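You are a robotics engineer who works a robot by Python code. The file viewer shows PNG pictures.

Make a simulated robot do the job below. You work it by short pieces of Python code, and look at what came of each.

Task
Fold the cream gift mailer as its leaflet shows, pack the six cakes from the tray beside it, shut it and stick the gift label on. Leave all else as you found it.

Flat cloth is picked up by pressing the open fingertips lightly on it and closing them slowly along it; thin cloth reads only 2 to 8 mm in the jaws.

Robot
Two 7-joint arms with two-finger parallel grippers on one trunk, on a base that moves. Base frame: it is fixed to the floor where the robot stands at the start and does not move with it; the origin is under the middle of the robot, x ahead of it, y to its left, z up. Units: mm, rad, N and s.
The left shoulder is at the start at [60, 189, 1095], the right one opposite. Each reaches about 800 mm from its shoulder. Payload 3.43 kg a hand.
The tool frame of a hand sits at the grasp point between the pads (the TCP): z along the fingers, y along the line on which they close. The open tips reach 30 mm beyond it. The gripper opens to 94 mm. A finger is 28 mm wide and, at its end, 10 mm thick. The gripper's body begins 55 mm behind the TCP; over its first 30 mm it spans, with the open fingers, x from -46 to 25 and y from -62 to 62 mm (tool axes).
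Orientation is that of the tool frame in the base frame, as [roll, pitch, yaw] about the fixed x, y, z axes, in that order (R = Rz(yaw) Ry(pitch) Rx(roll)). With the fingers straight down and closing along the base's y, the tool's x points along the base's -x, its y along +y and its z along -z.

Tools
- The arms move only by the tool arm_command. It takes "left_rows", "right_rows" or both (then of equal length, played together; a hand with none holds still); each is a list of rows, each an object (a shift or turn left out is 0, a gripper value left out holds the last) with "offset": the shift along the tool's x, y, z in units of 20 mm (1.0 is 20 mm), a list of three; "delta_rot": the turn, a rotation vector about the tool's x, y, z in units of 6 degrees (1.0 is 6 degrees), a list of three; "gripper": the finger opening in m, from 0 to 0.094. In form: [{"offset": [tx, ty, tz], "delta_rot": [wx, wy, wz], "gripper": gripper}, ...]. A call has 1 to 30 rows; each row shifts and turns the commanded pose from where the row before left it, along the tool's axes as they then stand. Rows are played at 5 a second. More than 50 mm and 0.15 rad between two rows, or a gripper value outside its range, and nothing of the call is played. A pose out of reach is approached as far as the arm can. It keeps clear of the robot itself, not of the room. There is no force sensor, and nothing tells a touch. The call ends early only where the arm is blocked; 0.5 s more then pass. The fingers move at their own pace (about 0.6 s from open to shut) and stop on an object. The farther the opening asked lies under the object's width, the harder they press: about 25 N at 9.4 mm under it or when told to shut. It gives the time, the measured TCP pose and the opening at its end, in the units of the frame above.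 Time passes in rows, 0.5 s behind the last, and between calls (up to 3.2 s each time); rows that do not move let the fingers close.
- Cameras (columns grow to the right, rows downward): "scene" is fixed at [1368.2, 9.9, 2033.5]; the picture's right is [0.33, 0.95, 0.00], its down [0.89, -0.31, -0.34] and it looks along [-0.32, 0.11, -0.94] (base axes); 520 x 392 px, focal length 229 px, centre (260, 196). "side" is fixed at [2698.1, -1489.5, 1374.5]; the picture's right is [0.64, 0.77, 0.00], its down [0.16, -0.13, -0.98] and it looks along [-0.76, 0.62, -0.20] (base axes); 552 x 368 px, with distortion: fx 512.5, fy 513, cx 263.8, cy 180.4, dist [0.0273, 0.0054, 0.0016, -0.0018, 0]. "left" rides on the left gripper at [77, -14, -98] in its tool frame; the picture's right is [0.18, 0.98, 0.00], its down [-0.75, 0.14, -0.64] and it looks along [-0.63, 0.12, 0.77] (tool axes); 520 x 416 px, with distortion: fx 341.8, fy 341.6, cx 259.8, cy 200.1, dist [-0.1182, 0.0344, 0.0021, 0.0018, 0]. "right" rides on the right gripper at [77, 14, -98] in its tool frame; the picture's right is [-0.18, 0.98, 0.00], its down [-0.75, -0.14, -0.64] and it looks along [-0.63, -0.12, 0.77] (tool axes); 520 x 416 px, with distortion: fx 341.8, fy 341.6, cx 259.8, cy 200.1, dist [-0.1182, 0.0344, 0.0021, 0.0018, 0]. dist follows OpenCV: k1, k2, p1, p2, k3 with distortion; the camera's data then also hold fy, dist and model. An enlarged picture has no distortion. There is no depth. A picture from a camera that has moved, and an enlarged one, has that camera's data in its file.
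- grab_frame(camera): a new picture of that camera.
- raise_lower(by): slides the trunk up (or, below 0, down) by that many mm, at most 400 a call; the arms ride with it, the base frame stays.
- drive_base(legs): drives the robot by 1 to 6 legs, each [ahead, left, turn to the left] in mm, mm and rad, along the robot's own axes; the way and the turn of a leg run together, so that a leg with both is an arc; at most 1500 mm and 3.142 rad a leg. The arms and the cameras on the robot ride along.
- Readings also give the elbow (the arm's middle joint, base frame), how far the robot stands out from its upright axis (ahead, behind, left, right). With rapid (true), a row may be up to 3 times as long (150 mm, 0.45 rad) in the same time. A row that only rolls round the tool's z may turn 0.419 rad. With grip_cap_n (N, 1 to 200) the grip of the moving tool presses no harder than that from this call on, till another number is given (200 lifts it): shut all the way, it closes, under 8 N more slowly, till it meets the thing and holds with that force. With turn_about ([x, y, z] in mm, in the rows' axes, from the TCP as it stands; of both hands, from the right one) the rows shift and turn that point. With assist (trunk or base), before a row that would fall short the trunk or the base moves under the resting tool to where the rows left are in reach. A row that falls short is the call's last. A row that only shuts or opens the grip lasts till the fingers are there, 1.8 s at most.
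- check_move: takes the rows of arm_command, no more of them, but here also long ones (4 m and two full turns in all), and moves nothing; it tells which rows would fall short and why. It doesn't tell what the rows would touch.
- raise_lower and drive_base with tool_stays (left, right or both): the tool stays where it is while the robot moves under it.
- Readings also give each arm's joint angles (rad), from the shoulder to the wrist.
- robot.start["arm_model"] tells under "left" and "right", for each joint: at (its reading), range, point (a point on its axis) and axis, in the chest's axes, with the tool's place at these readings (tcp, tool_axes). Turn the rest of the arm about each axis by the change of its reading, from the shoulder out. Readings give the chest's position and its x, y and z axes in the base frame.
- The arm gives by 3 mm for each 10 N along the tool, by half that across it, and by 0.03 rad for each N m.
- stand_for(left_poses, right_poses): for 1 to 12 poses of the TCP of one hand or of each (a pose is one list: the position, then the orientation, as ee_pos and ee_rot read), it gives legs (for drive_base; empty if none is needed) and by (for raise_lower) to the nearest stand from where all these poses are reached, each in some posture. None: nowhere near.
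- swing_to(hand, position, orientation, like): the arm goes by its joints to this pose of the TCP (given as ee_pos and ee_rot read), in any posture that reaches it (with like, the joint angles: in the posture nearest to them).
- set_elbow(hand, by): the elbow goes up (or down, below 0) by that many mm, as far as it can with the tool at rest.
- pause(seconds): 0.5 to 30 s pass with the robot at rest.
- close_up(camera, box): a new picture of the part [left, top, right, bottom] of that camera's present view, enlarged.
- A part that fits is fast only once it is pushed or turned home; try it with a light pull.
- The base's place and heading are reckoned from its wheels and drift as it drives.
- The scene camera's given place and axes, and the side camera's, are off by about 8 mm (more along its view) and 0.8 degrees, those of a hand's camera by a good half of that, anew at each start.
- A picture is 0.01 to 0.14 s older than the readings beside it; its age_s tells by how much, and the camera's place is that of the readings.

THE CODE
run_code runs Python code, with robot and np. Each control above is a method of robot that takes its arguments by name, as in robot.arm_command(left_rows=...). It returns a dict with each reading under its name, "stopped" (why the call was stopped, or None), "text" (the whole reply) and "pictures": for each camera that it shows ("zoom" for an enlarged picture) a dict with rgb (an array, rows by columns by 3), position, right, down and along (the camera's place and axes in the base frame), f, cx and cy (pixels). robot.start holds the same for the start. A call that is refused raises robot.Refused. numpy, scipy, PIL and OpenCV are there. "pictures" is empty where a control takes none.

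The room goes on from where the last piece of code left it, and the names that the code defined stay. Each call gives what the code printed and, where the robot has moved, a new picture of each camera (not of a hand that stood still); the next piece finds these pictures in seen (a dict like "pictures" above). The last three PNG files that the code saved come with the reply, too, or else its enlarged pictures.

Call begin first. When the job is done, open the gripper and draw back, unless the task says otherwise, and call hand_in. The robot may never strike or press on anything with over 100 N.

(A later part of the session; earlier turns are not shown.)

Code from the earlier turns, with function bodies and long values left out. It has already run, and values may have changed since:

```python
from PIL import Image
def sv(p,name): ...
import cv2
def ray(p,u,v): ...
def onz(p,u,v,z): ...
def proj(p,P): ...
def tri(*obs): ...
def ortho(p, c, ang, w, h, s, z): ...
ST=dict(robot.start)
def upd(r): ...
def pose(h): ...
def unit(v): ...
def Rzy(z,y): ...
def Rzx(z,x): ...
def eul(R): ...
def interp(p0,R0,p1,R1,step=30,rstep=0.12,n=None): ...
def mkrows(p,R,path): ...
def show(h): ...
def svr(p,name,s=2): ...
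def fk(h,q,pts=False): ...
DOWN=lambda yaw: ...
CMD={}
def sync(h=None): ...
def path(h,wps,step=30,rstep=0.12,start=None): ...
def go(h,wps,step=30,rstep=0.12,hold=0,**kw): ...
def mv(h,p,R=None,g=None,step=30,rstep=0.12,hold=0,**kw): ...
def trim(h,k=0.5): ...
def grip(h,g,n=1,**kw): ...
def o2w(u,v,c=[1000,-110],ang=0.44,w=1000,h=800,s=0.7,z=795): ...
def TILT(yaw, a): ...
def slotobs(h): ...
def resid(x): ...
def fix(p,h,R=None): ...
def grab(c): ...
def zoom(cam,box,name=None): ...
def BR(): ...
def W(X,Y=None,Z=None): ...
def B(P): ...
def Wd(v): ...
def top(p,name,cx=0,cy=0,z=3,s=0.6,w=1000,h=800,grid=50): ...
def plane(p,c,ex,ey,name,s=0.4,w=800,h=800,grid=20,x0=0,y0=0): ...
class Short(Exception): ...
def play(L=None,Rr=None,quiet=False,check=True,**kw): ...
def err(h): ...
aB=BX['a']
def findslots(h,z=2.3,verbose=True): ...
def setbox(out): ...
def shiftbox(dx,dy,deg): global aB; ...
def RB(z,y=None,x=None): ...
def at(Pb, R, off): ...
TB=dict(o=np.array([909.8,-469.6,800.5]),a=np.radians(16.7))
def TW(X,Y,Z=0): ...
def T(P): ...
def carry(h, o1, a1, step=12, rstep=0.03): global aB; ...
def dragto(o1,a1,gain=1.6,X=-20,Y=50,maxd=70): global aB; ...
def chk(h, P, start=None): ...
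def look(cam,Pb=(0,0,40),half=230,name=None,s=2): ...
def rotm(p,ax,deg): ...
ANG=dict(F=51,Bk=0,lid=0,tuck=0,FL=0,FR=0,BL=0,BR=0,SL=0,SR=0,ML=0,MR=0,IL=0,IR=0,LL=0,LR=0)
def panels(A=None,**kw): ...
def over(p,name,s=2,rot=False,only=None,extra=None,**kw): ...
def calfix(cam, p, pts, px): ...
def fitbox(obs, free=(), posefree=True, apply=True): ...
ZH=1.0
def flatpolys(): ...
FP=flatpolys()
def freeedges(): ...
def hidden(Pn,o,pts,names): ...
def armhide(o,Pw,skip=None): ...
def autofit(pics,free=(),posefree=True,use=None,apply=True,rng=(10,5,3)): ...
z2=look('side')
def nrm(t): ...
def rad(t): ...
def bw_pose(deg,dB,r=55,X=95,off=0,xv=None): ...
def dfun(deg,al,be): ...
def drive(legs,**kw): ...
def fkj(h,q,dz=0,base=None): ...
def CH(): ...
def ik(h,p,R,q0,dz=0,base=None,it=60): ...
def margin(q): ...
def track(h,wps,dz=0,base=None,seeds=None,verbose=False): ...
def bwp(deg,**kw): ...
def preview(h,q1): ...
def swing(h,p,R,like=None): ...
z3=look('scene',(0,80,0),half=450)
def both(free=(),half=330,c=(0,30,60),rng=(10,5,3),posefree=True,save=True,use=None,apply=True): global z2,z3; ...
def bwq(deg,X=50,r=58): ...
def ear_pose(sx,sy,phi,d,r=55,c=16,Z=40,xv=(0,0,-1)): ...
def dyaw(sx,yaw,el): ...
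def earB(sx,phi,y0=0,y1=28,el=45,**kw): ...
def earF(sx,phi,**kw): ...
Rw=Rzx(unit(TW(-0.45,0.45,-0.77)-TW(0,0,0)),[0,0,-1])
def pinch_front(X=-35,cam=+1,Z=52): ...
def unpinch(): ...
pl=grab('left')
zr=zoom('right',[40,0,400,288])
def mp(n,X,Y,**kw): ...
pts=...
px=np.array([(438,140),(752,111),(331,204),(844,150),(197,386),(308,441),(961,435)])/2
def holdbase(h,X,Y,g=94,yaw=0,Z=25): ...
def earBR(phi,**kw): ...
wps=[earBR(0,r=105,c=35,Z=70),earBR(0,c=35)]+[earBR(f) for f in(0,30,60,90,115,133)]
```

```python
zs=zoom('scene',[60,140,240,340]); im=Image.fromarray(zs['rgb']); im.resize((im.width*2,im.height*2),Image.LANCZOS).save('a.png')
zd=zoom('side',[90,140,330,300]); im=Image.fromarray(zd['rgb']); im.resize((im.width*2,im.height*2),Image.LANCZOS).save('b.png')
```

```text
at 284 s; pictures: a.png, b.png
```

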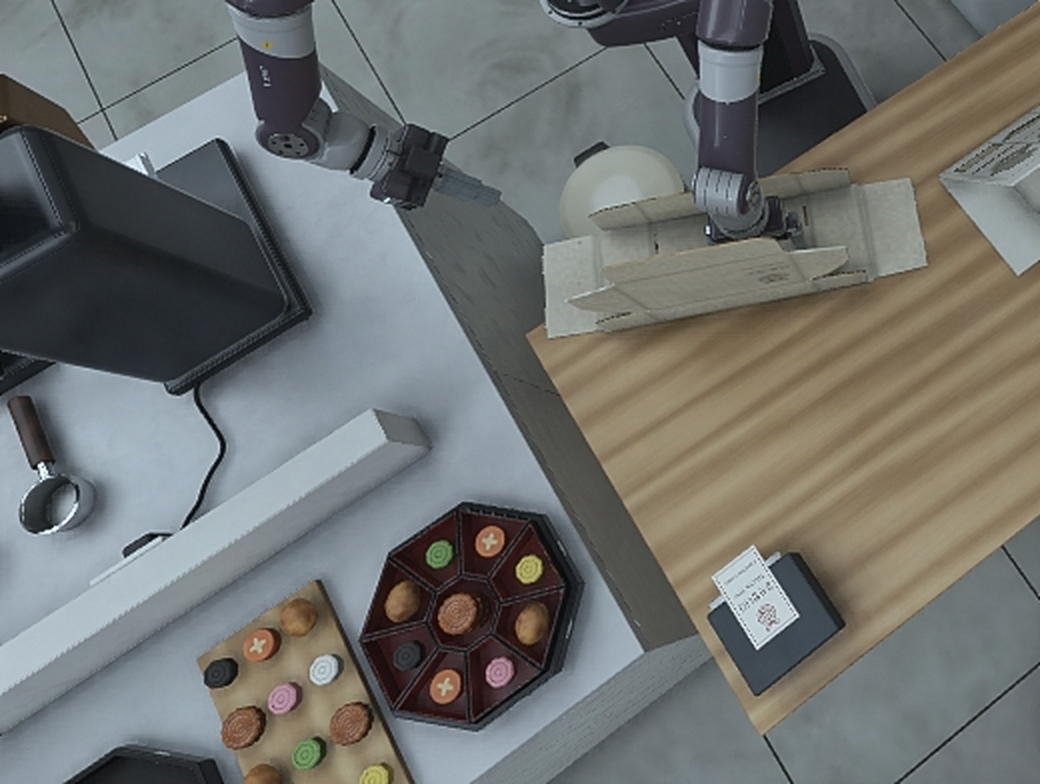

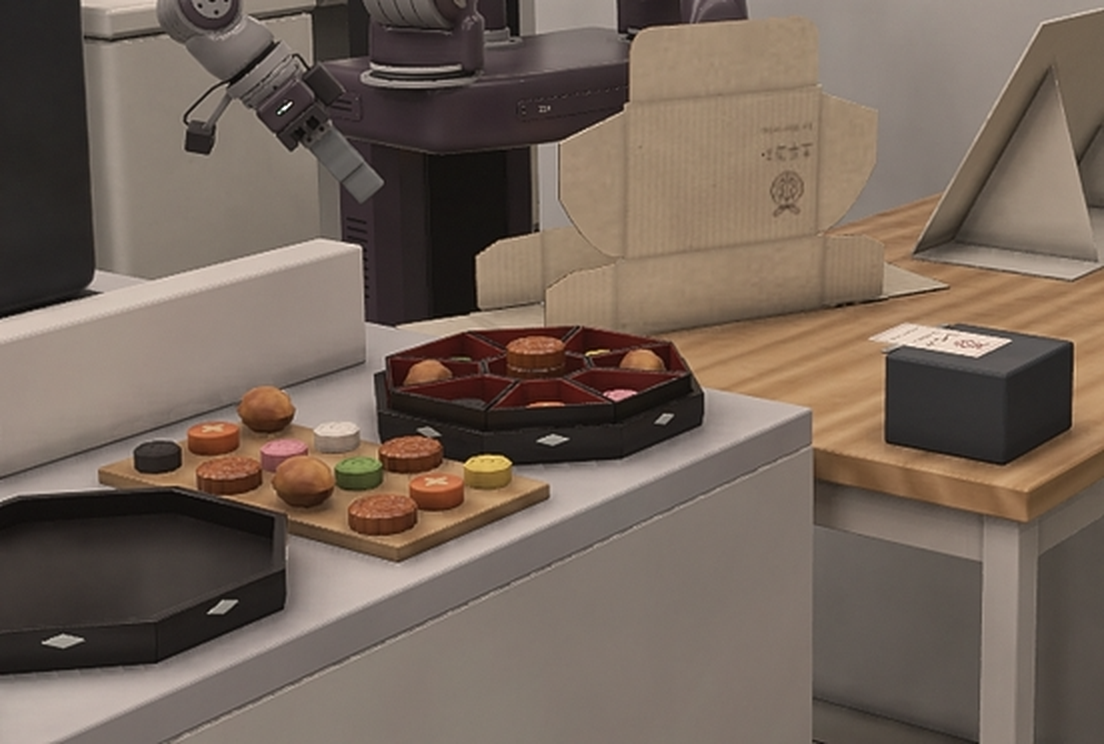

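```python
def t2(a,b): X,e=tri((zs,a[0]/2,a[1]/2),(zd,b[0]/2,b[1]/2)); return T(X),e
print('counter corner',t2((644,652),(811,409)))
print('ledge top far corner',t2((388,440),(362,247)),t2((373,408),(325,238)))
print('ledge foot',t2((431,448),(365,362)))
print('table corner',t2((763,735),(1028,490)))
print('disp top',t2((758,695),(1003,377)),t2((845,626),(1074,341)), t2((709,617),(885,356)))
print('label',t2((757,650),(975,357)),t2((799,618),(1012,340)),t2((753,545),(906,323)),t2((711,577),(868,339)))
zc_=T(tri((zs,322,326),(zd,405.5,204.5))[0])[2]+800.5
for uv in[(405,215),(330,80),(312,314),(222,137),(583,580),(545,515),(465,501)]: print(uv,T(onz(zs,uv[0]/2,uv[1]/2,zc_)))
```

```text
counter corner (array([ 49.5, 457.7,  50.4]), [0.6, 0.6])
ledge top far corner (array([148.5,  86.3, 148.8]), [1.9, 1.9]) (array([145.9,  41.7, 150.4]), [2.5, 2.5])
ledge foot (array([149.6,  86. ,  52.7]), [2.1, 2.1])
table corner (array([ -5.3, 618.7,   0.7]), [0.5, 0.5])
disp top (array([-41. , 577. ,  73.4]), [1.6, 1.6]) (array([-163.9,  575.6,   74.2]), [2.5, 2.5]) (array([-38.8, 471.6,  73.9]), [1.3, 1.3])
label (array([-66.8, 536.8,  77.1]), [0.8, 0.8]) (array([-125.9,  537.3,   77.8]), [0.7, 0.7]) (array([-126. ,  436.1,   77. ]), [0.5, 0.5]) (array([-65.6, 436.8,  76.9]), [0.6, 0.6])
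(405, 215) [  40.6 -234.9   50.4]
(330, 80) [  38.4 -501.5   50.4]
(312, 314) [ 204.8 -177.6   50.4]
(222, 137) [ 204.2 -507.6   50.4]
(583, 580) [ 70.1 341.8  50.4]
(545, 515) [ 71.8 245.3  50.4]
(465, 501) [145.9 169.4  50.4]
at 284 s; pictures: none, as the robot has not moved
```

```python
OBST=dict(counter=([40,-560,-800],[900,458,51]),ledge=([145,38,50],[900,90,151]),octa=([68,168,50],[340,445,105]),grinder=([200,-520,50],[450,-170,750]),disp=([-165,435,0],[-38,578,78]),
 table=([-1080,0,-32],[0,619,-1]),apron=([-1060,15,-90],[-20,600,-30]),leg=([-65,15,-800],[-18,65,-30]),wall=([-1300,-900,-800],[-1095,1500,1500]))
def boxpts(x,y,z,n=3):
    return np.array([[a,b,c] for a in np.linspace(*x,n) for b in np.linspace(*y,n) for c in np.linspace(*z,n)])
def handpts(h,g):
    s=-1 if h=='left' else 1
    F=np.concatenate([boxpts((-14,14),(k*g/2,k*(g/2+10)),(0,30)) for k in(-1,1)]+[boxpts((-15,15),(k*g/2,k*(g/2+15)),(-55,0)) for k in(-1,1)])
    Bd=np.concatenate([boxpts((-28,25),(-48,48),(-105,-55),5),boxpts((-46,-25),(-17,17),(-105,-60))])
    C=np.concatenate([boxpts((66,106),(s*14-16,s*14+16),(-126,-86)),boxpts((35,80),(s*14-6,s*14+6),(-135,-112))])
    return F,Bd,C
def dist_room(P,r=0):
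    Pt=np.array([T(p) for p in P]) if False else ((P-TB['o'])@np.array([[np.sin(TB['a']),np.cos(TB['a']),0],[-np.cos(TB['a']),np.sin(TB['a']),0],[0,0,1]]))
    o={}
    for n,(lo,hi) in OBST.items():
        d=np.maximum(np.array(lo)-Pt,Pt-np.array(hi)); o[n]=float((np.where((d<0).all(1),d.max(1),np.linalg.norm(np.maximum(d,0),axis=1))-r).min())
    u=unit([152,263]); q=np.c_[Pt[:,1]-152,Pt[:,2]]; s=np.clip(q@u,0,304); dd=np.linalg.norm(q-s[:,None]*u,axis=1)
    o['leaflet']=float((np.hypot(dd,np.maximum(0,Pt[:,0]+610))-r).min())
    return o
def dist_box(P,r=0,skip=(),**kw):
    Pb=B(P); o={}
    for n,(M,_) in panels(**kw).items():
        if n.startswith('slot') or n in skip or n[0]=='M': continue
        Mi=np.linalg.inv(M); q=Pb@Mi[:3,:3].T+Mi[:3,3]; c=FP[n].astype(np.float32)
        lo=c.min(0); hi=c.max(0); d0=np.hypot(np.linalg.norm(np.maximum(np.maximum(lo-q[:,:2],q[:,:2]-hi),0),axis=1),q[:,2]-ZH)-r
        best=1e9; rr=np.broadcast_to(r,len(q))
        for i in np.argsort(d0)[:12]:
            if d0[i]>=best: break
            best=min(best,np.hypot(max(0,-cv2.pointPolygonTest(c,(float(q[i,0]),float(q[i,1])),True)),q[i,2]-ZH)-rr[i])
        o[n]=float(best)-1.5
    return o
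def clear(h,wps,g=None,angs=None,skip=(),q0=None,lim=25,fingers=True):
    q=np.array(ST[h+'_joint angles'] if q0 is None else q0); res={}; prev=CMD[h] if q0 is None else wps[0][:2]; g=ST[h+'_gripper_width'] if g is None else g
    for k,w in enumerate(wps):
        if len(w)>2 and w[2] is not None: g=w[2]
        kw=angs[k] if angs else {}
        seg=interp(prev[0],prev[1],w[0],w[1],step=25,rstep=0.2)
        for j,(p,R) in enumerate(seg):
            q,e=ik(h,p,R,q,it=14); J=fkj(h,q)[2]; F,Bd,C=handpts(h,g)
            arm=np.array([p-R[:,2]*z for z in(125,165,205)]+[J[i]+(J[i+1]-J[i])*t for i in(2,3,4) for t in(0,.33,.66)]); ra=np.array([36,40,45]+[55]*3+[55]*3+[45]*3)
            for nm,P,r in(('finger',p+F@R.T,0),('body',p+Bd@R.T,0),('cam',p+C@R.T,0),('arm',arm,ra)):
                d=dist_room(P,r)
                if (nm!='finger' or fingers) and (not angs or j==len(seg)-1): d.update(dist_box(P,r,skip if nm=='finger' else (),**kw))
                for n,v in d.items():
                    if v<res.get((nm,n),(lim,))[0]: res[(nm,n)]=(round(v),k)
        prev=w[:2]
    print(h,'clear:',res)
def earBR(phi,**kw): return earB(1,phi,y0=-5,y1=28,el=55,**kw)
wps=[earBR(0,r=110,c=-60,Z=110),earBR(0,r=110,c=35,Z=90),earBR(0,c=35,r=58)]+[earBR(f,r=58) for f in(0,30,60,90,115,133)]
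clear('right',wps,skip=['BR'],angs=[{}]*3+[dict(BR=f) for f in(0,30,60,90,115,133)])
print(chk('right',path('right',wps,step=50,rstep=0.25)))
```

```text
right clear: {('body', 'LR'): (13, 4), ('cam', 'counter'): (20, 2), ('cam', 'FR'): (22, 8)}
every row is in reach
at 284 s; pictures: scene, side
```

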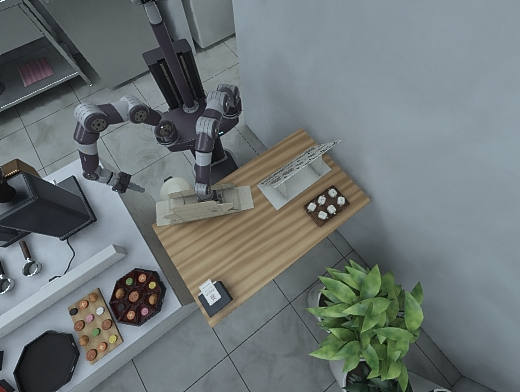

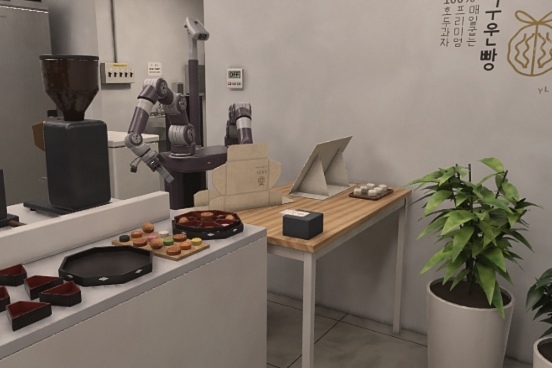

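```python
go('right',wps[:3],step=25,quiet=True)
go('right',[earBR(f,r=58) for f in(0,15,30,45,60,75,90,105,115,125)],step=12,rstep=0.1,hold=2)
ANG['BR']=122; both(['BR','Bk','lid'],rng=(20,10,5,3),save=False); over(z3,'c.png')
go('right',[earBR(f,r=58) for f in(110,95,80,62)],step=15,rstep=0.1,hold=2)
ANG['BR']=82; both(['BR','Bk','lid'],rng=(20,10,5,3))
```

```text
right B [106.7  12.   61.5] errB [ 0.5 -0.3  0.2] rerr [-0.0, -0.002, 0.003] g 0.0 q [0.59, 0.4, 0.74, 1.71, -1.83, -0.62, 0.5] t 291.4
autofit [-12.5  -9.2  -5.3] {'BR': -48.6, 'Bk': 83.6, 'lid': 2.8} n [214, 268] med 0.79
box moved -12.5 -9.2 -5.28 -> [ 887.7 -144.4  800.5] -13.302635977886471
right B [168.7  27.5  59.3] errB [-0.3 -1.6 -2. ] rerr [-0.0, 0.002, 0.003] g 0.0 q [0.74, 0.52, 0.62, 1.65, -2.16, -0.75, 0.53] t 293.5
autofit [ 0.2 -0.2 -0. ] {'BR': 80.0, 'Bk': 83.7, 'lid': 2.6} n [231, 286] med 0.73
box moved 0.2 -0.2 -0.01 -> [ 887.5 -144.5  800.5] -13.315374935667963
at 294 s; pictures: scene, right, side, c.png, a.png, b.png
```

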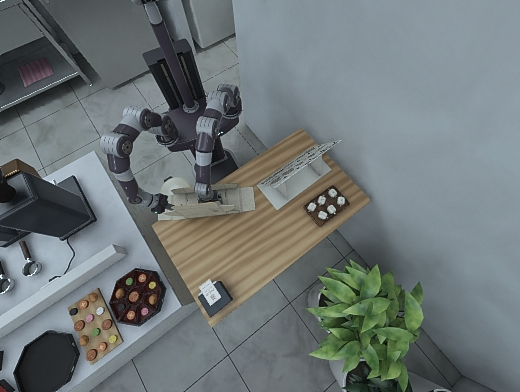

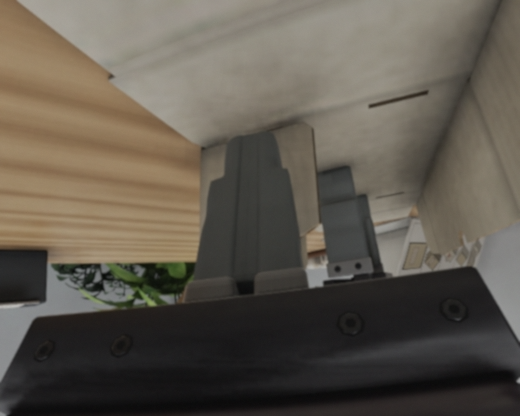

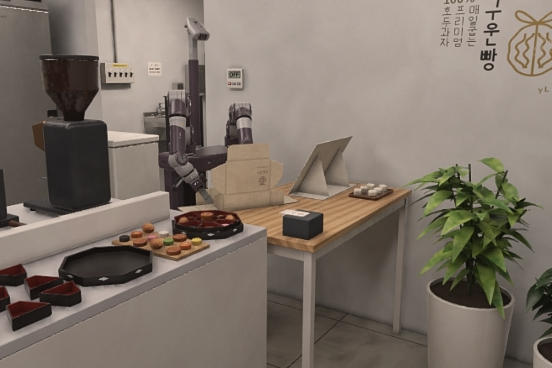

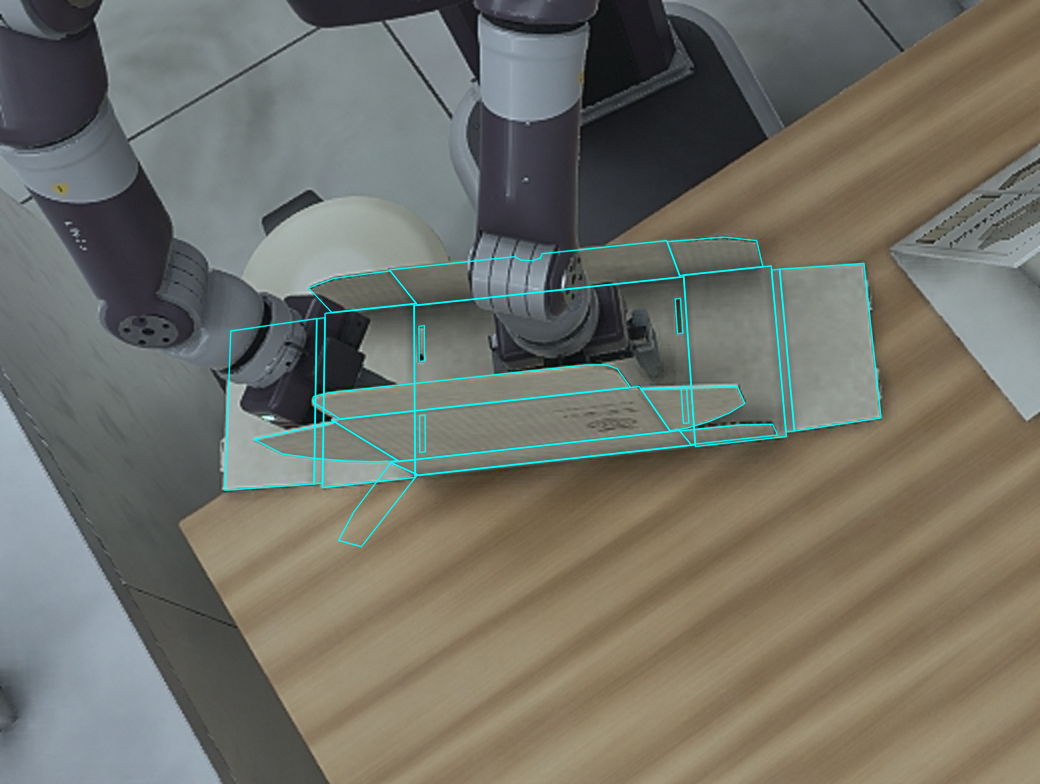

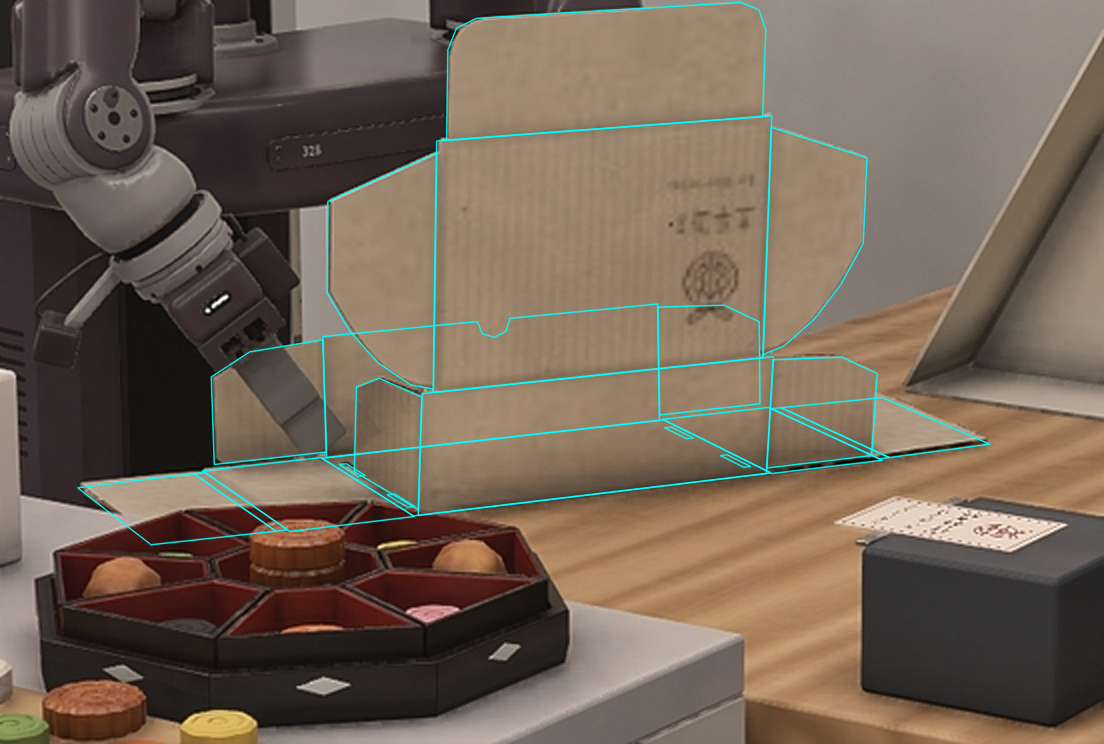

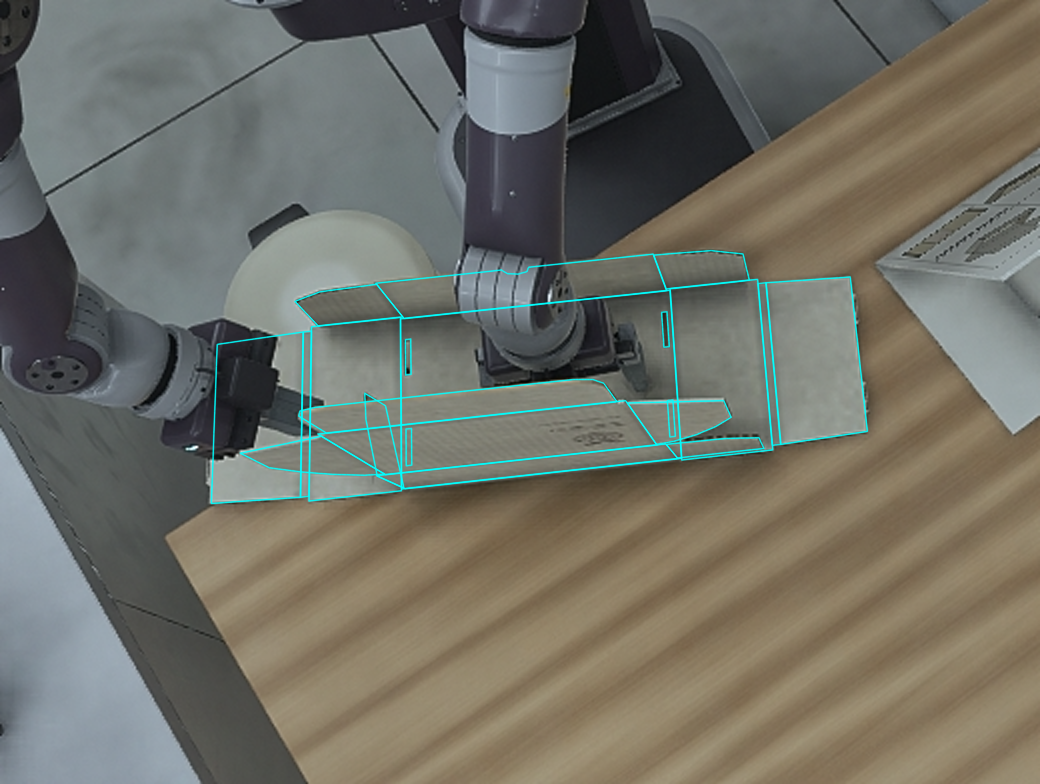

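```python
Rv=RB(dyaw(1,15,62),x=(0,0,-1))
mv('right',at([200,-5,110],Rv,[0,0,30]),Rv,g=94,hold=2)
zr=zoom('right',[110,0,410,240])
autofit([(zr,'right')],['BR','Bk','FR','F'],use=['BR','FR','SR','LR','F'],apply=False); over(zr,'a.png',rot=True)
```

```text
right B [213.1  -9.2 137.9] errB [-0.5 -0.6  1.4] rerr [-0.002, 0.003, 0.003] g 94.0 q [0.84, 0.26, 0.52, 1.88, -2.39, -0.75, 0.75] t 294.9
autofit [-0.3 -1.9  2.1] {'BR': 80.3, 'Bk': 84.5, 'FR': -1.8, 'F': 87.9} n [60] med 0.45
at 295 s; pictures: scene, right, side, a.png
```

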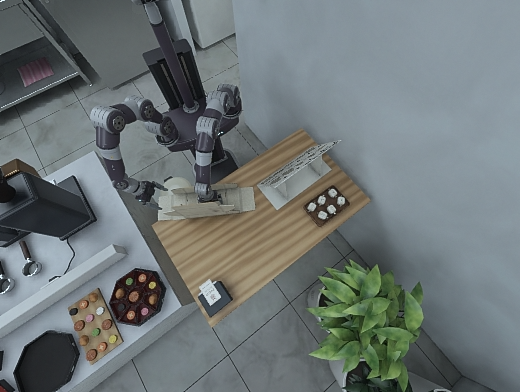

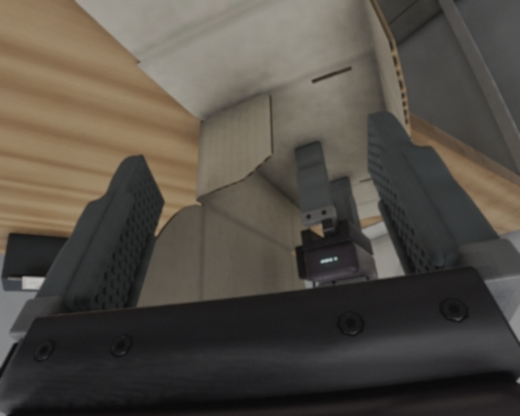

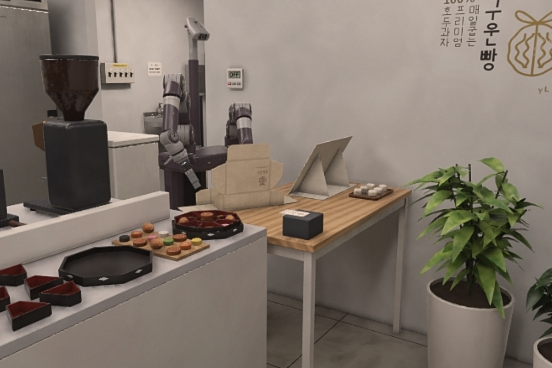

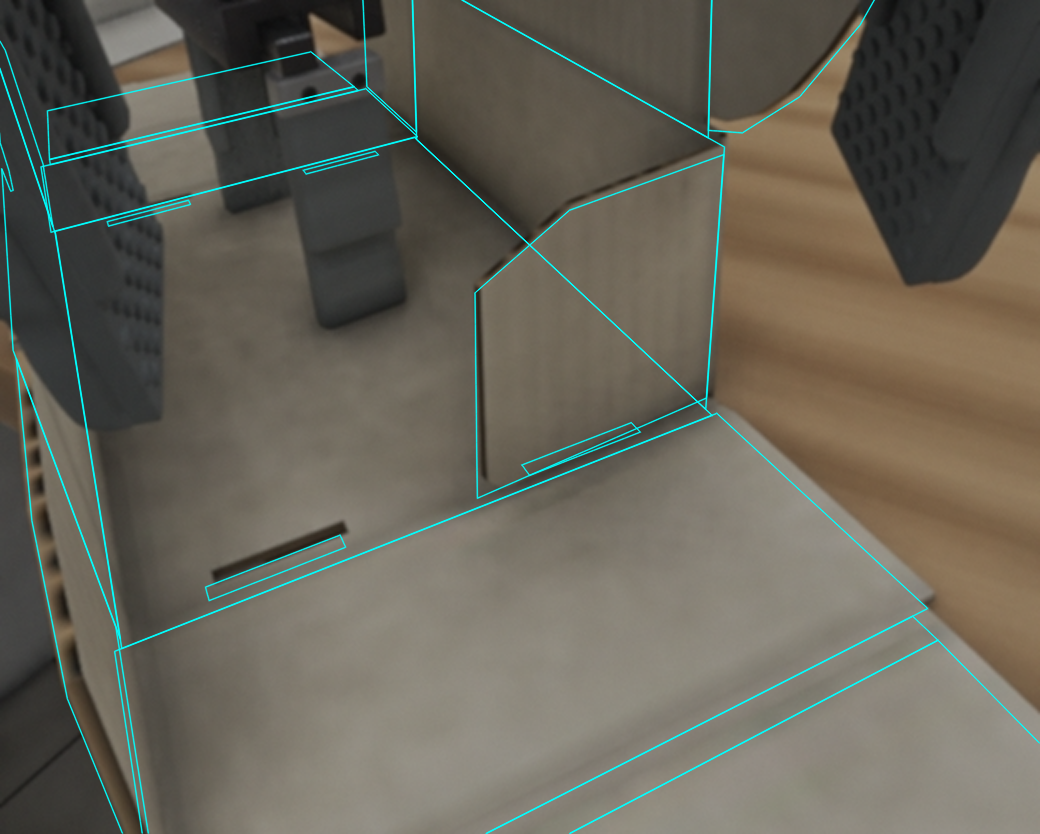

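```python
ANG.update(BR=80,Bk=84,lid=2.5)
def rehold(h,X,Y,Z=21,yaw=0,g=None):
    p,R=CMD[h]; q=p.copy(); q[2]=800.5+45
    mv(h,q,step=12,quiet=True); mv(h,W(X,Y,45),DOWN(aB+yaw),g=g,step=20,hold=1,quiet=True); mv(h,W(X,Y,Z),step=7,hold=1)
rehold('left',-20,0)
def earFR(phi,**kw): return ear_pose(1,-1,phi,dyaw(1,25-35*np.clip(phi,0,133)/133,62),**kw)
wps=[earFR(0,r=110,c=-20,Z=115)+(0,),earFR(0,r=100,c=40,Z=100),earFR(0,c=35,r=60,Z=30)]+[earFR(f,r=60,Z=30) for f in(0,30,60,90,115,128)]
clear('right',wps,skip=['FR'],angs=[{}]*3+[dict(FR=f) for f in(0,30,60,90,115,128)])
print(chk('right',path('right',wps,step=50,rstep=0.25)))
```

```text
left B [-19.7  -1.7  32.4] errB [ 0.3 -1.7 11.4] rerr [0.001, -0.002, 0.003] g 93.8 q [-0.73, 0.96, 0.27, 1.14, 0.0, 0.77, 0.35] t 298.0
right clear: {('finger', 'SR'): (17, 4), ('finger', 'IR'): (21, 4), ('finger', 'table'): (21, 8), ('finger', 'BR'): (5, 7), ('finger', 'base'): (17, 7), ('body', 'BR'): (21, 8)}
every row is in reach
at 298 s; pictures: scene, left, side
```

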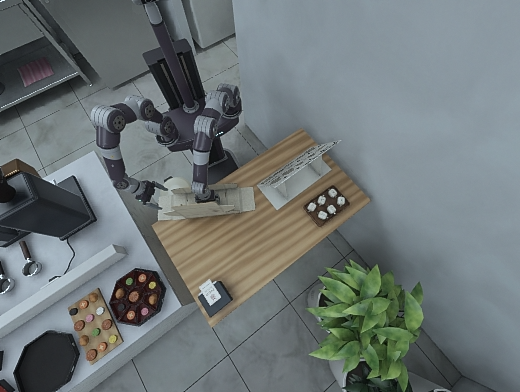

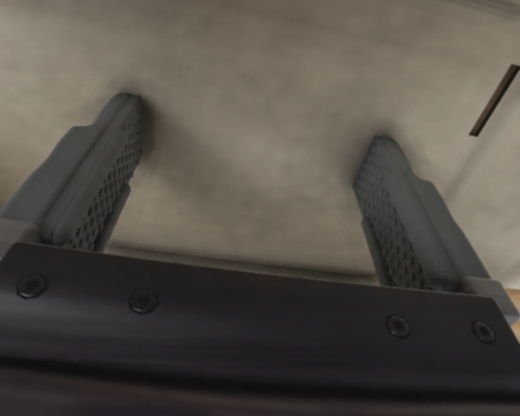

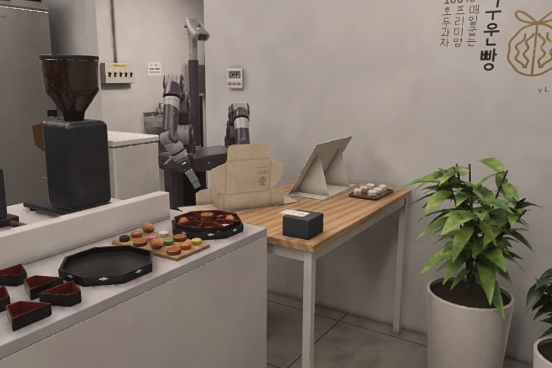

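```python
grip('right',0,quiet=True)
go('right',wps[:3],step=25,quiet=True)
go('right',[earFR(f,r=60-7*min(1,f/90),Z=30) for f in(0,15,30,45,60,75,90,105,115,124)],step=12,rstep=0.1,hold=2)
ANG['FR']=122; both(['FR','F'],rng=(20,10,5,3),save=False); over(z3,'c.png')
go('right',[earFR(f,r=53,Z=30) for f in(110,95,80,60)],step=15,rstep=0.1,quiet=True)
mv('right',at([200,-5,110],Rv,[0,0,30]),Rv,g=94,hold=2)
ANG['FR']=82; both(['FR','F'],rng=(20,10,5,3),save=False); over(z3,'b.png')
zr=zoom('right',[110,0,410,240]); over(zr,'a.png',rot=True)
```

```text
right B [110.3 -20.8  54.5] errB [1.5 0.2 1.5] rerr [-0.003, 0.001, 0.002] g 0.0 q [0.52, 0.42, 0.67, 1.77, -2.26, -0.62, 0.49] t 305.8
autofit [0.1 1.  0.1] {'FR': 125.2, 'F': 88.4} n [217, 265] med 0.76
box moved 0.1 1.0 0.07 -> [ 888.5 -144.8  800.5] -13.247270081485643
right B [212.8  -9.4 136.5] errB [-0.8 -0.7  0. ] rerr [0.002, 0.005, -0.0] g 94.2 q [0.83, 0.26, 0.51, 1.88, -2.4, -0.75, 0.76] t 308.5
autofit [ 0.4  0.1 -0. ] {'FR': 80.6, 'F': 86.9} n [237, 292] med 0.73
box moved 0.4 0.1 -0.02 -> [ 888.5 -145.2  800.5] -13.269254285550502
at 309 s; pictures: scene, side, c.png, b.png, a.png
```

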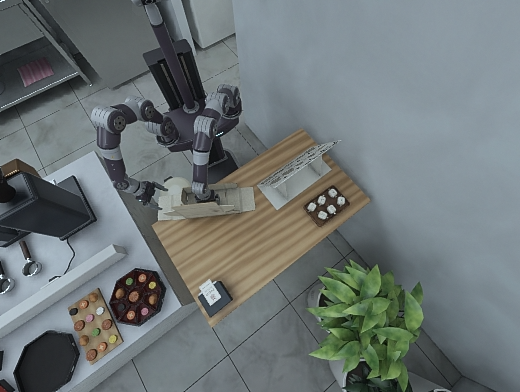

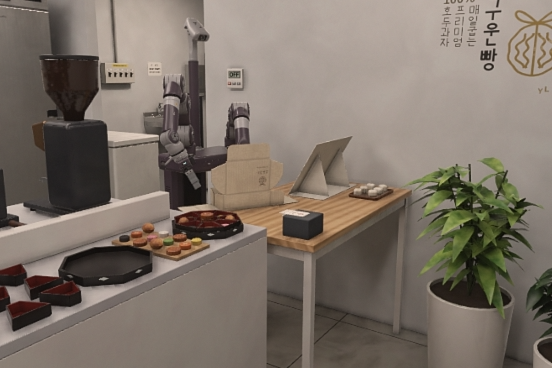

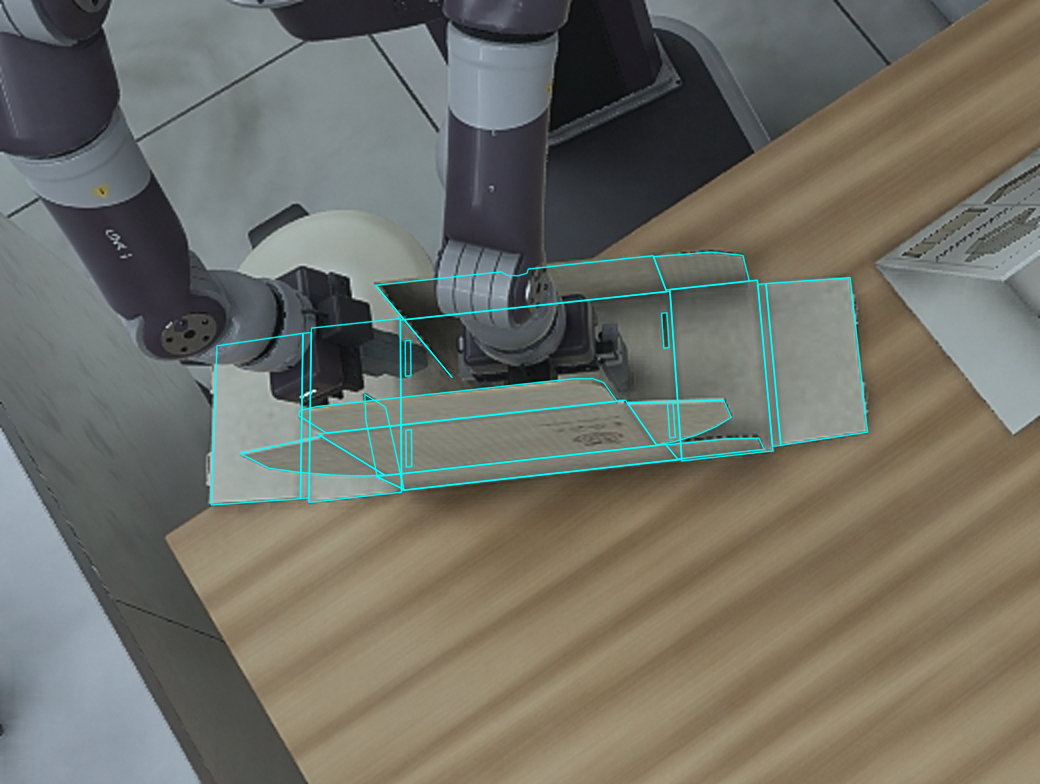

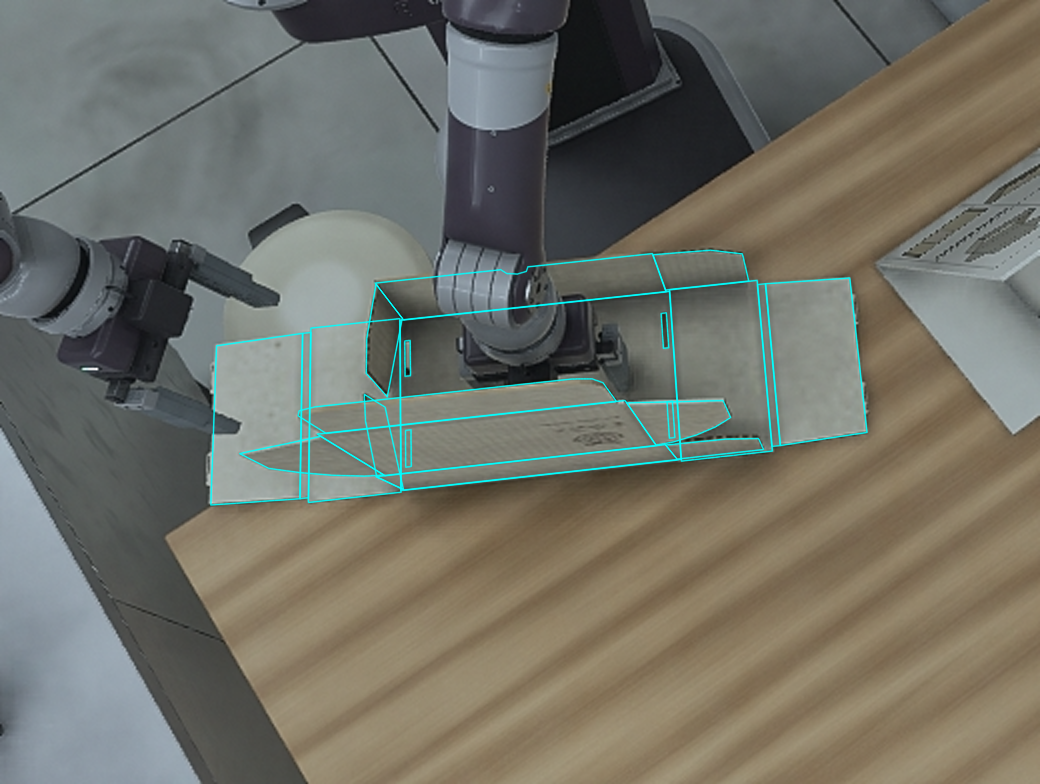

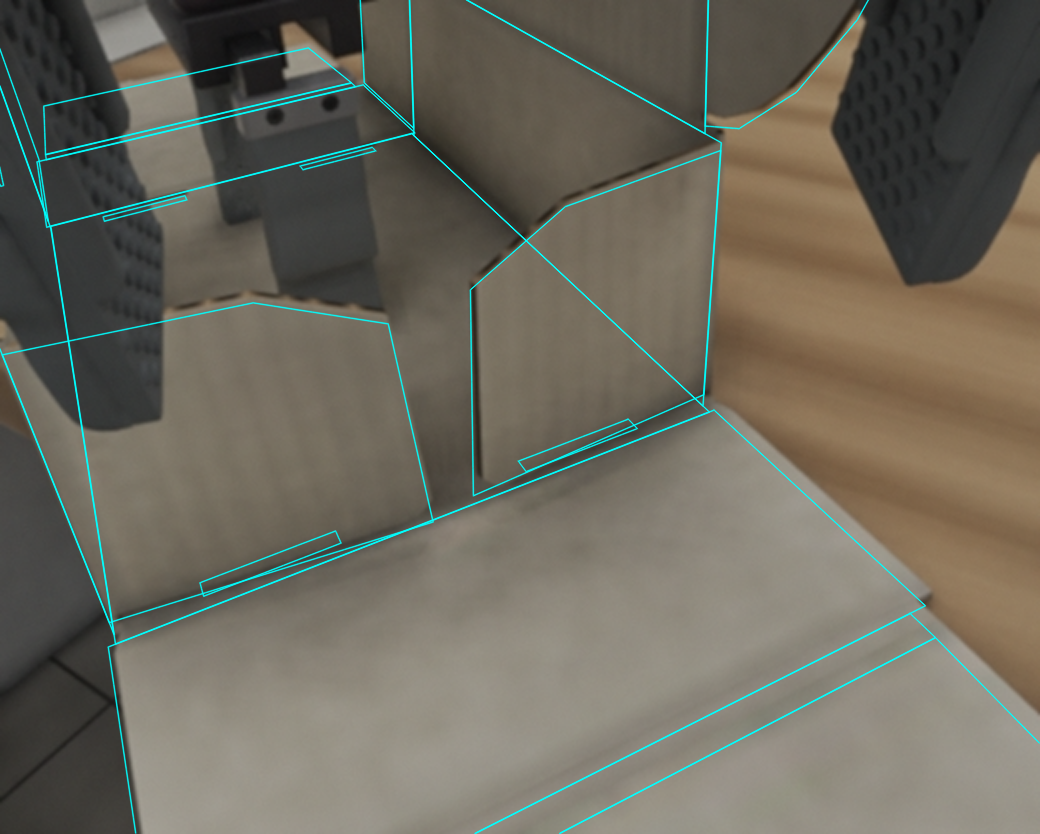

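```python
mv('right',TW(-120,-140,220),step=25,quiet=True)
def bestq(h,p,R,like):
    q,e=ik(h,p,R,like,it=100); print('q',np.round(q,2).tolist(),round(e,1)); return q
PARKR=(TW(-130,-110,230),DOWN(TB['a']))
q=bestq('right',*PARKR,[0.8,0.2,0.3,2,0,0.7,-0.8]); preview('right',q)
```

```text
q [0.71, 0.09, 0.09, 2.2, -0.0, 0.77, -0.85] 0.0
 tip [-129.7 -130.7  195.6] wrist [ -52.2 -209.9  402.8] elbow [-247.  -269.6  584. ] cam [ -31.1 -229.7  266. ]
 tip [-46.7 -45.4 222.9] wrist [ -64.  -186.6  410. ] elbow [-255.1 -263.2  588.8] cam [   3.5 -178.6  287.8]
 tip [ 25.2 -34.3 250.8] wrist [ -77.9 -164.7  416.8] elbow [-263.6 -258.2  593.3] cam [  17.8 -176.6  315.5]
 tip [ 44.6 -73.  247.2] wrist [ -93.7 -144.6  423.3] elbow [-272.6 -254.4  597.4] cam [  -5.5 -197.2  328.3]
 tip [ -11.1 -111.6  217.2] wrist [-111.1 -126.3  429.3] elbow [-281.7 -251.9  601.1] cam [ -60.7 -209.4  328.7]
 tip [-130. -110.  200.] wrist [-129.9 -110.   435. ] elbow [-290.8 -250.7  604.3] cam [-130. -200.  328.]
at 310 s; pictures: scene, right, side
```

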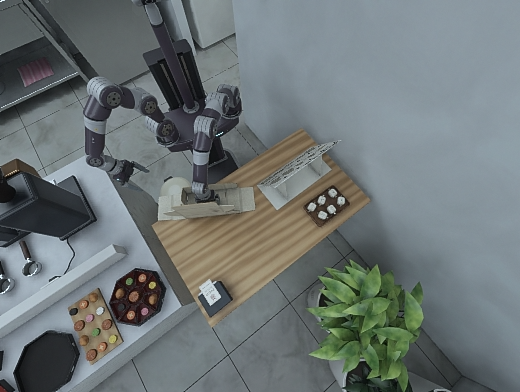

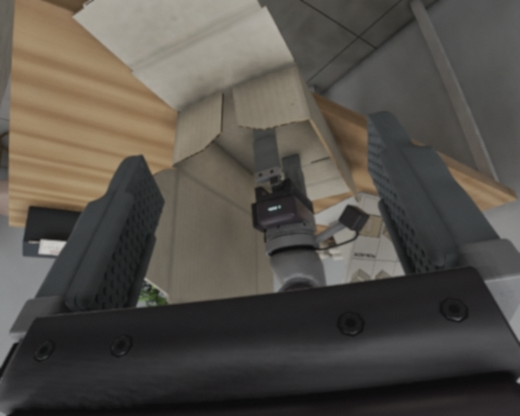

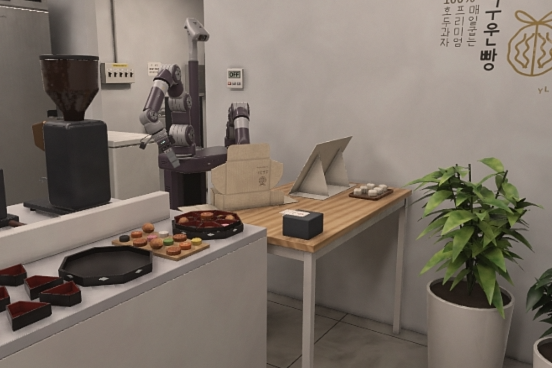

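```python
swing('right',*PARKR,q)
ANG['F']=87
pinch_front()
carry('left',TW(-290,72),TB['a']-np.radians(15),step=10,rstep=0.05)
carry('left',TW(-262,72),TB['a']-np.radians(3),step=10,rstep=0.05)
unpinch()
both(['Bk','lid','F','FR'],save=False); over(z3,'b.png')
def earBL(phi,**kw): return earB(-1,phi,y0=-5,y1=28,el=55,**kw)
def earFL(phi,**kw): return ear_pose(-1,-1,phi,dyaw(-1,25-35*np.clip(phi,0,133)/133,62),**kw)
wB=[earBL(0,r=110,c=-60,Z=110),earBL(0,r=110,c=35,Z=90),earBL(0,c=35,r=58,Z=32)]+[earBL(f,r=58,Z=32) for f in(0,30,60,90,115,125)]
wF=[earFL(0,r=110,c=-20,Z=115),earFL(0,r=100,c=40,Z=100),earFL(0,c=35,r=60,Z=30)]+[earFL(f,r=60-7*min(1,f/90),Z=30) for f in(0,30,60,90,115,125)]
o=track('left',wB+wF,verbose=True)
clear('left',wB,g=0,skip=['BL'],angs=[{}]*3+[dict(BL=f) for f in(0,30,60,90,115,125)],q0=o[0][2][0])
```

```text
None
right B [253.  -66.  229.9] errB [-0.2 -1.  -0.1] rerr [0.003, -0.0, 0.002] g 94.2 q [0.72, -0.07, 0.41, 2.04, -0.0, 0.77, -0.86] t 314.0
left B [-35.9 -78.   52. ] errB [-0.9  0.1  0. ] rerr [-0.003, -0.007, -0.001] g 7.1 q [-0.75, 0.63, 0.45, 1.49, 0.01, 0.57, 1.93] t 321.2
left B [-36.3 -78.5  51.3] errB [-1.3 -0.4 -0.7] rerr [0.003, -0.005, -0.002] g 7.1 q [-0.84, 0.7, 0.41, 1.4, 0.0, 0.62, 2.29] t 322.9
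left B [-35.4 -77.9  51.5] errB [-0.4  0.2 -0.5] rerr [-0.004, -0.005, -0.003] g 7.1 q [-0.91, 0.81, 0.34, 1.25, 0.0, 0.73, 2.56] t 324.5
autofit [-0.5 -5.  -0.4] {'Bk': 83.2, 'lid': 2.0, 'F': 88.2, 'FR': 80.9} n [236, 298] med 0.55
box moved -0.5 -5.0 -0.43 -> [ 898.5 -198.7  800.5] 13.266058881018044
 err 0.0 margin 0.59 [-0.14, 0.56, 0.2, 1.9, -2.08, -0.71, 0.79] [-0.54, 0.81, 0.16, 1.76, -1.93, -0.46, 0.93]
 err 0.2 margin 0.11 [-0.14, 0.48, 0.35, 1.81, 1.04, 0.72, -2.32] [-0.54, 0.53, 0.7, 1.39, 1.03, 0.51, -2.01]
left clear: {('cam', 'leaflet'): (0, 2), ('finger', 'table'): (22, 8), ('body', 'LL'): (14, 3), ('finger', 'SL'): (18, 4), ('finger', 'base'): (18, 7), ('body', 'FL'): (24, 7), ('cam', 'FL'): (23, 8)}
at 327 s; pictures: scene, right, left, side, b.png
```

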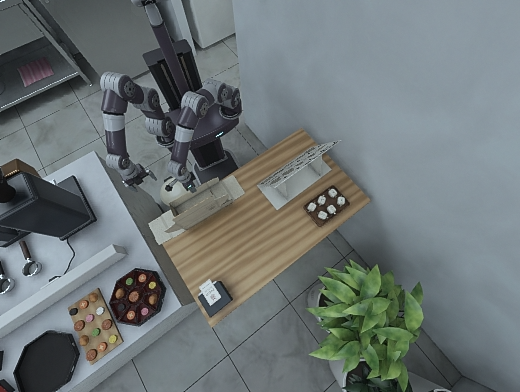

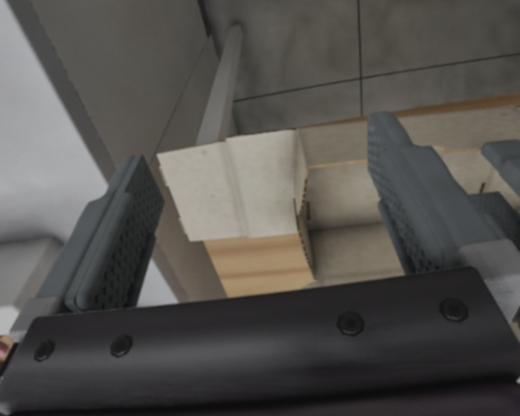

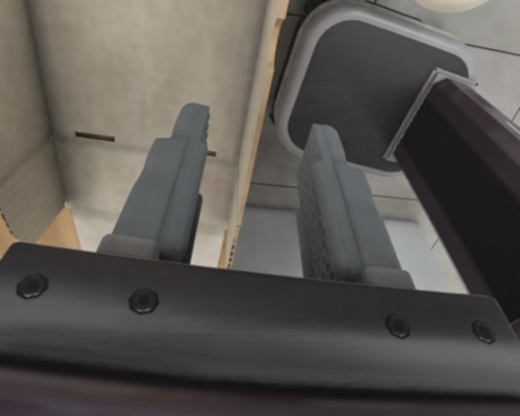

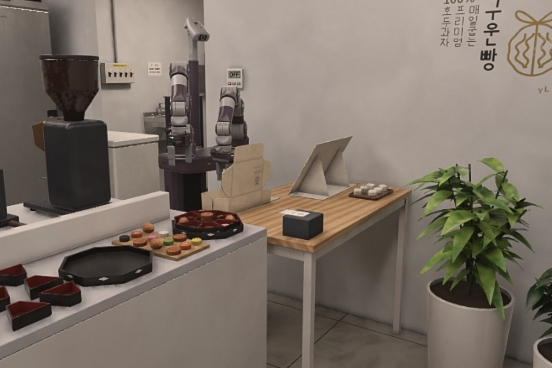

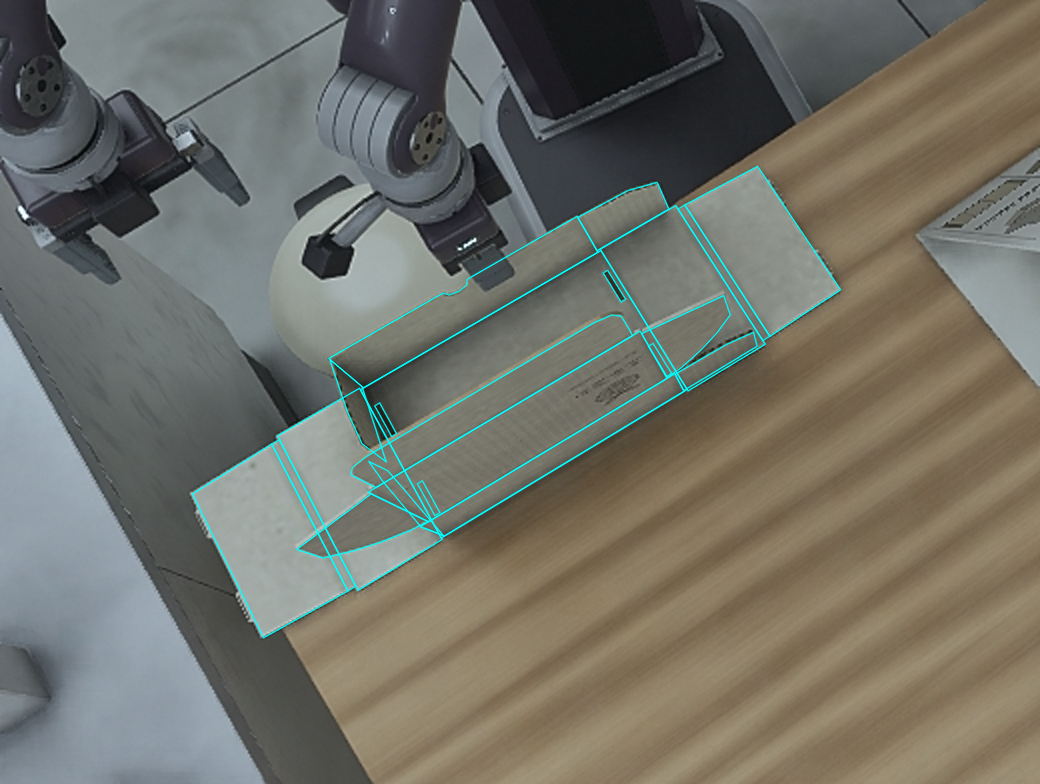

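```python
def earBL(phi,**kw): return earB(-1,phi,y0=0,y1=28,el=54,xv=(-0.4,-1,0),**kw)
def earFL(phi,**kw): return ear_pose(-1,-1,phi,dyaw(-1,25-35*np.clip(phi,0,133)/133,62),xv=(-1,-0.5,0),**kw)
wB=[earBL(0,r=105,c=-60,Z=110),earBL(0,r=100,c=38,Z=70),earBL(0,c=38,r=58,Z=32)]+[earBL(f,r=58,Z=32,c=18) for f in(0,30,60,90,115,125)]
wF=[earFL(0,r=105,c=-20,Z=115),earFL(0,r=100,c=40,Z=100),earFL(0,c=35,r=60,Z=30)]+[earFL(f,r=60-7*min(1,f/90),Z=30) for f in(0,30,60,90,115,125)]
o=track('left',wB+wF,verbose=True)
clear('left',wB,g=0,skip=['BL'],angs=[{}]*3+[dict(BL=f) for f in(0,30,60,90,115,125)],q0=o[0][2][0],lim=40)
clear('left',wF,g=0,skip=['FL'],angs=[dict(BL=80)]*3+[dict(FL=f,BL=80) for f in(0,30,60,90,115,125)],q0=o[0][2][9])
pre=[(W(-130,-120,150),DOWN(aB),0)]
print(chk('left',path('left',pre+wB+wF,step=90,rstep=0.35)))
```

```text
err 0.0 margin 0.71 [-0.15, 0.54, 0.2, 1.95, -1.96, -0.67, 2.02] [-0.54, 0.81, 0.14, 1.77, -1.93, -0.46, 1.59]
 err 0.2 margin 0.19 [-0.15, 0.5, 0.28, 1.9, 1.17, 0.67, -1.11] [-0.54, 0.68, 0.4, 1.61, 1.15, 0.48, -1.48]
left clear: {('body', 'leaflet'): (35, 1), ('arm', 'leaflet'): (37, 1), ('finger', 'table'): (20, 8), ('finger', 'SL'): (17, 7), ('finger', 'IL'): (25, 4), ('body', 'LL'): (11, 3), ('finger', 'base'): (16, 7), ('cam', 'FL'): (20, 8)}
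left clear: {('finger', 'table'): (19, 6), ('finger', 'SL'): (16, 7), ('finger', 'IL'): (22, 4), ('finger', 'BL'): (14, 6), ('finger', 'base'): (16, 8), ('body', 'BL'): (24, 8)}
every row is in reach
at 327 s; pictures: scene, side
```

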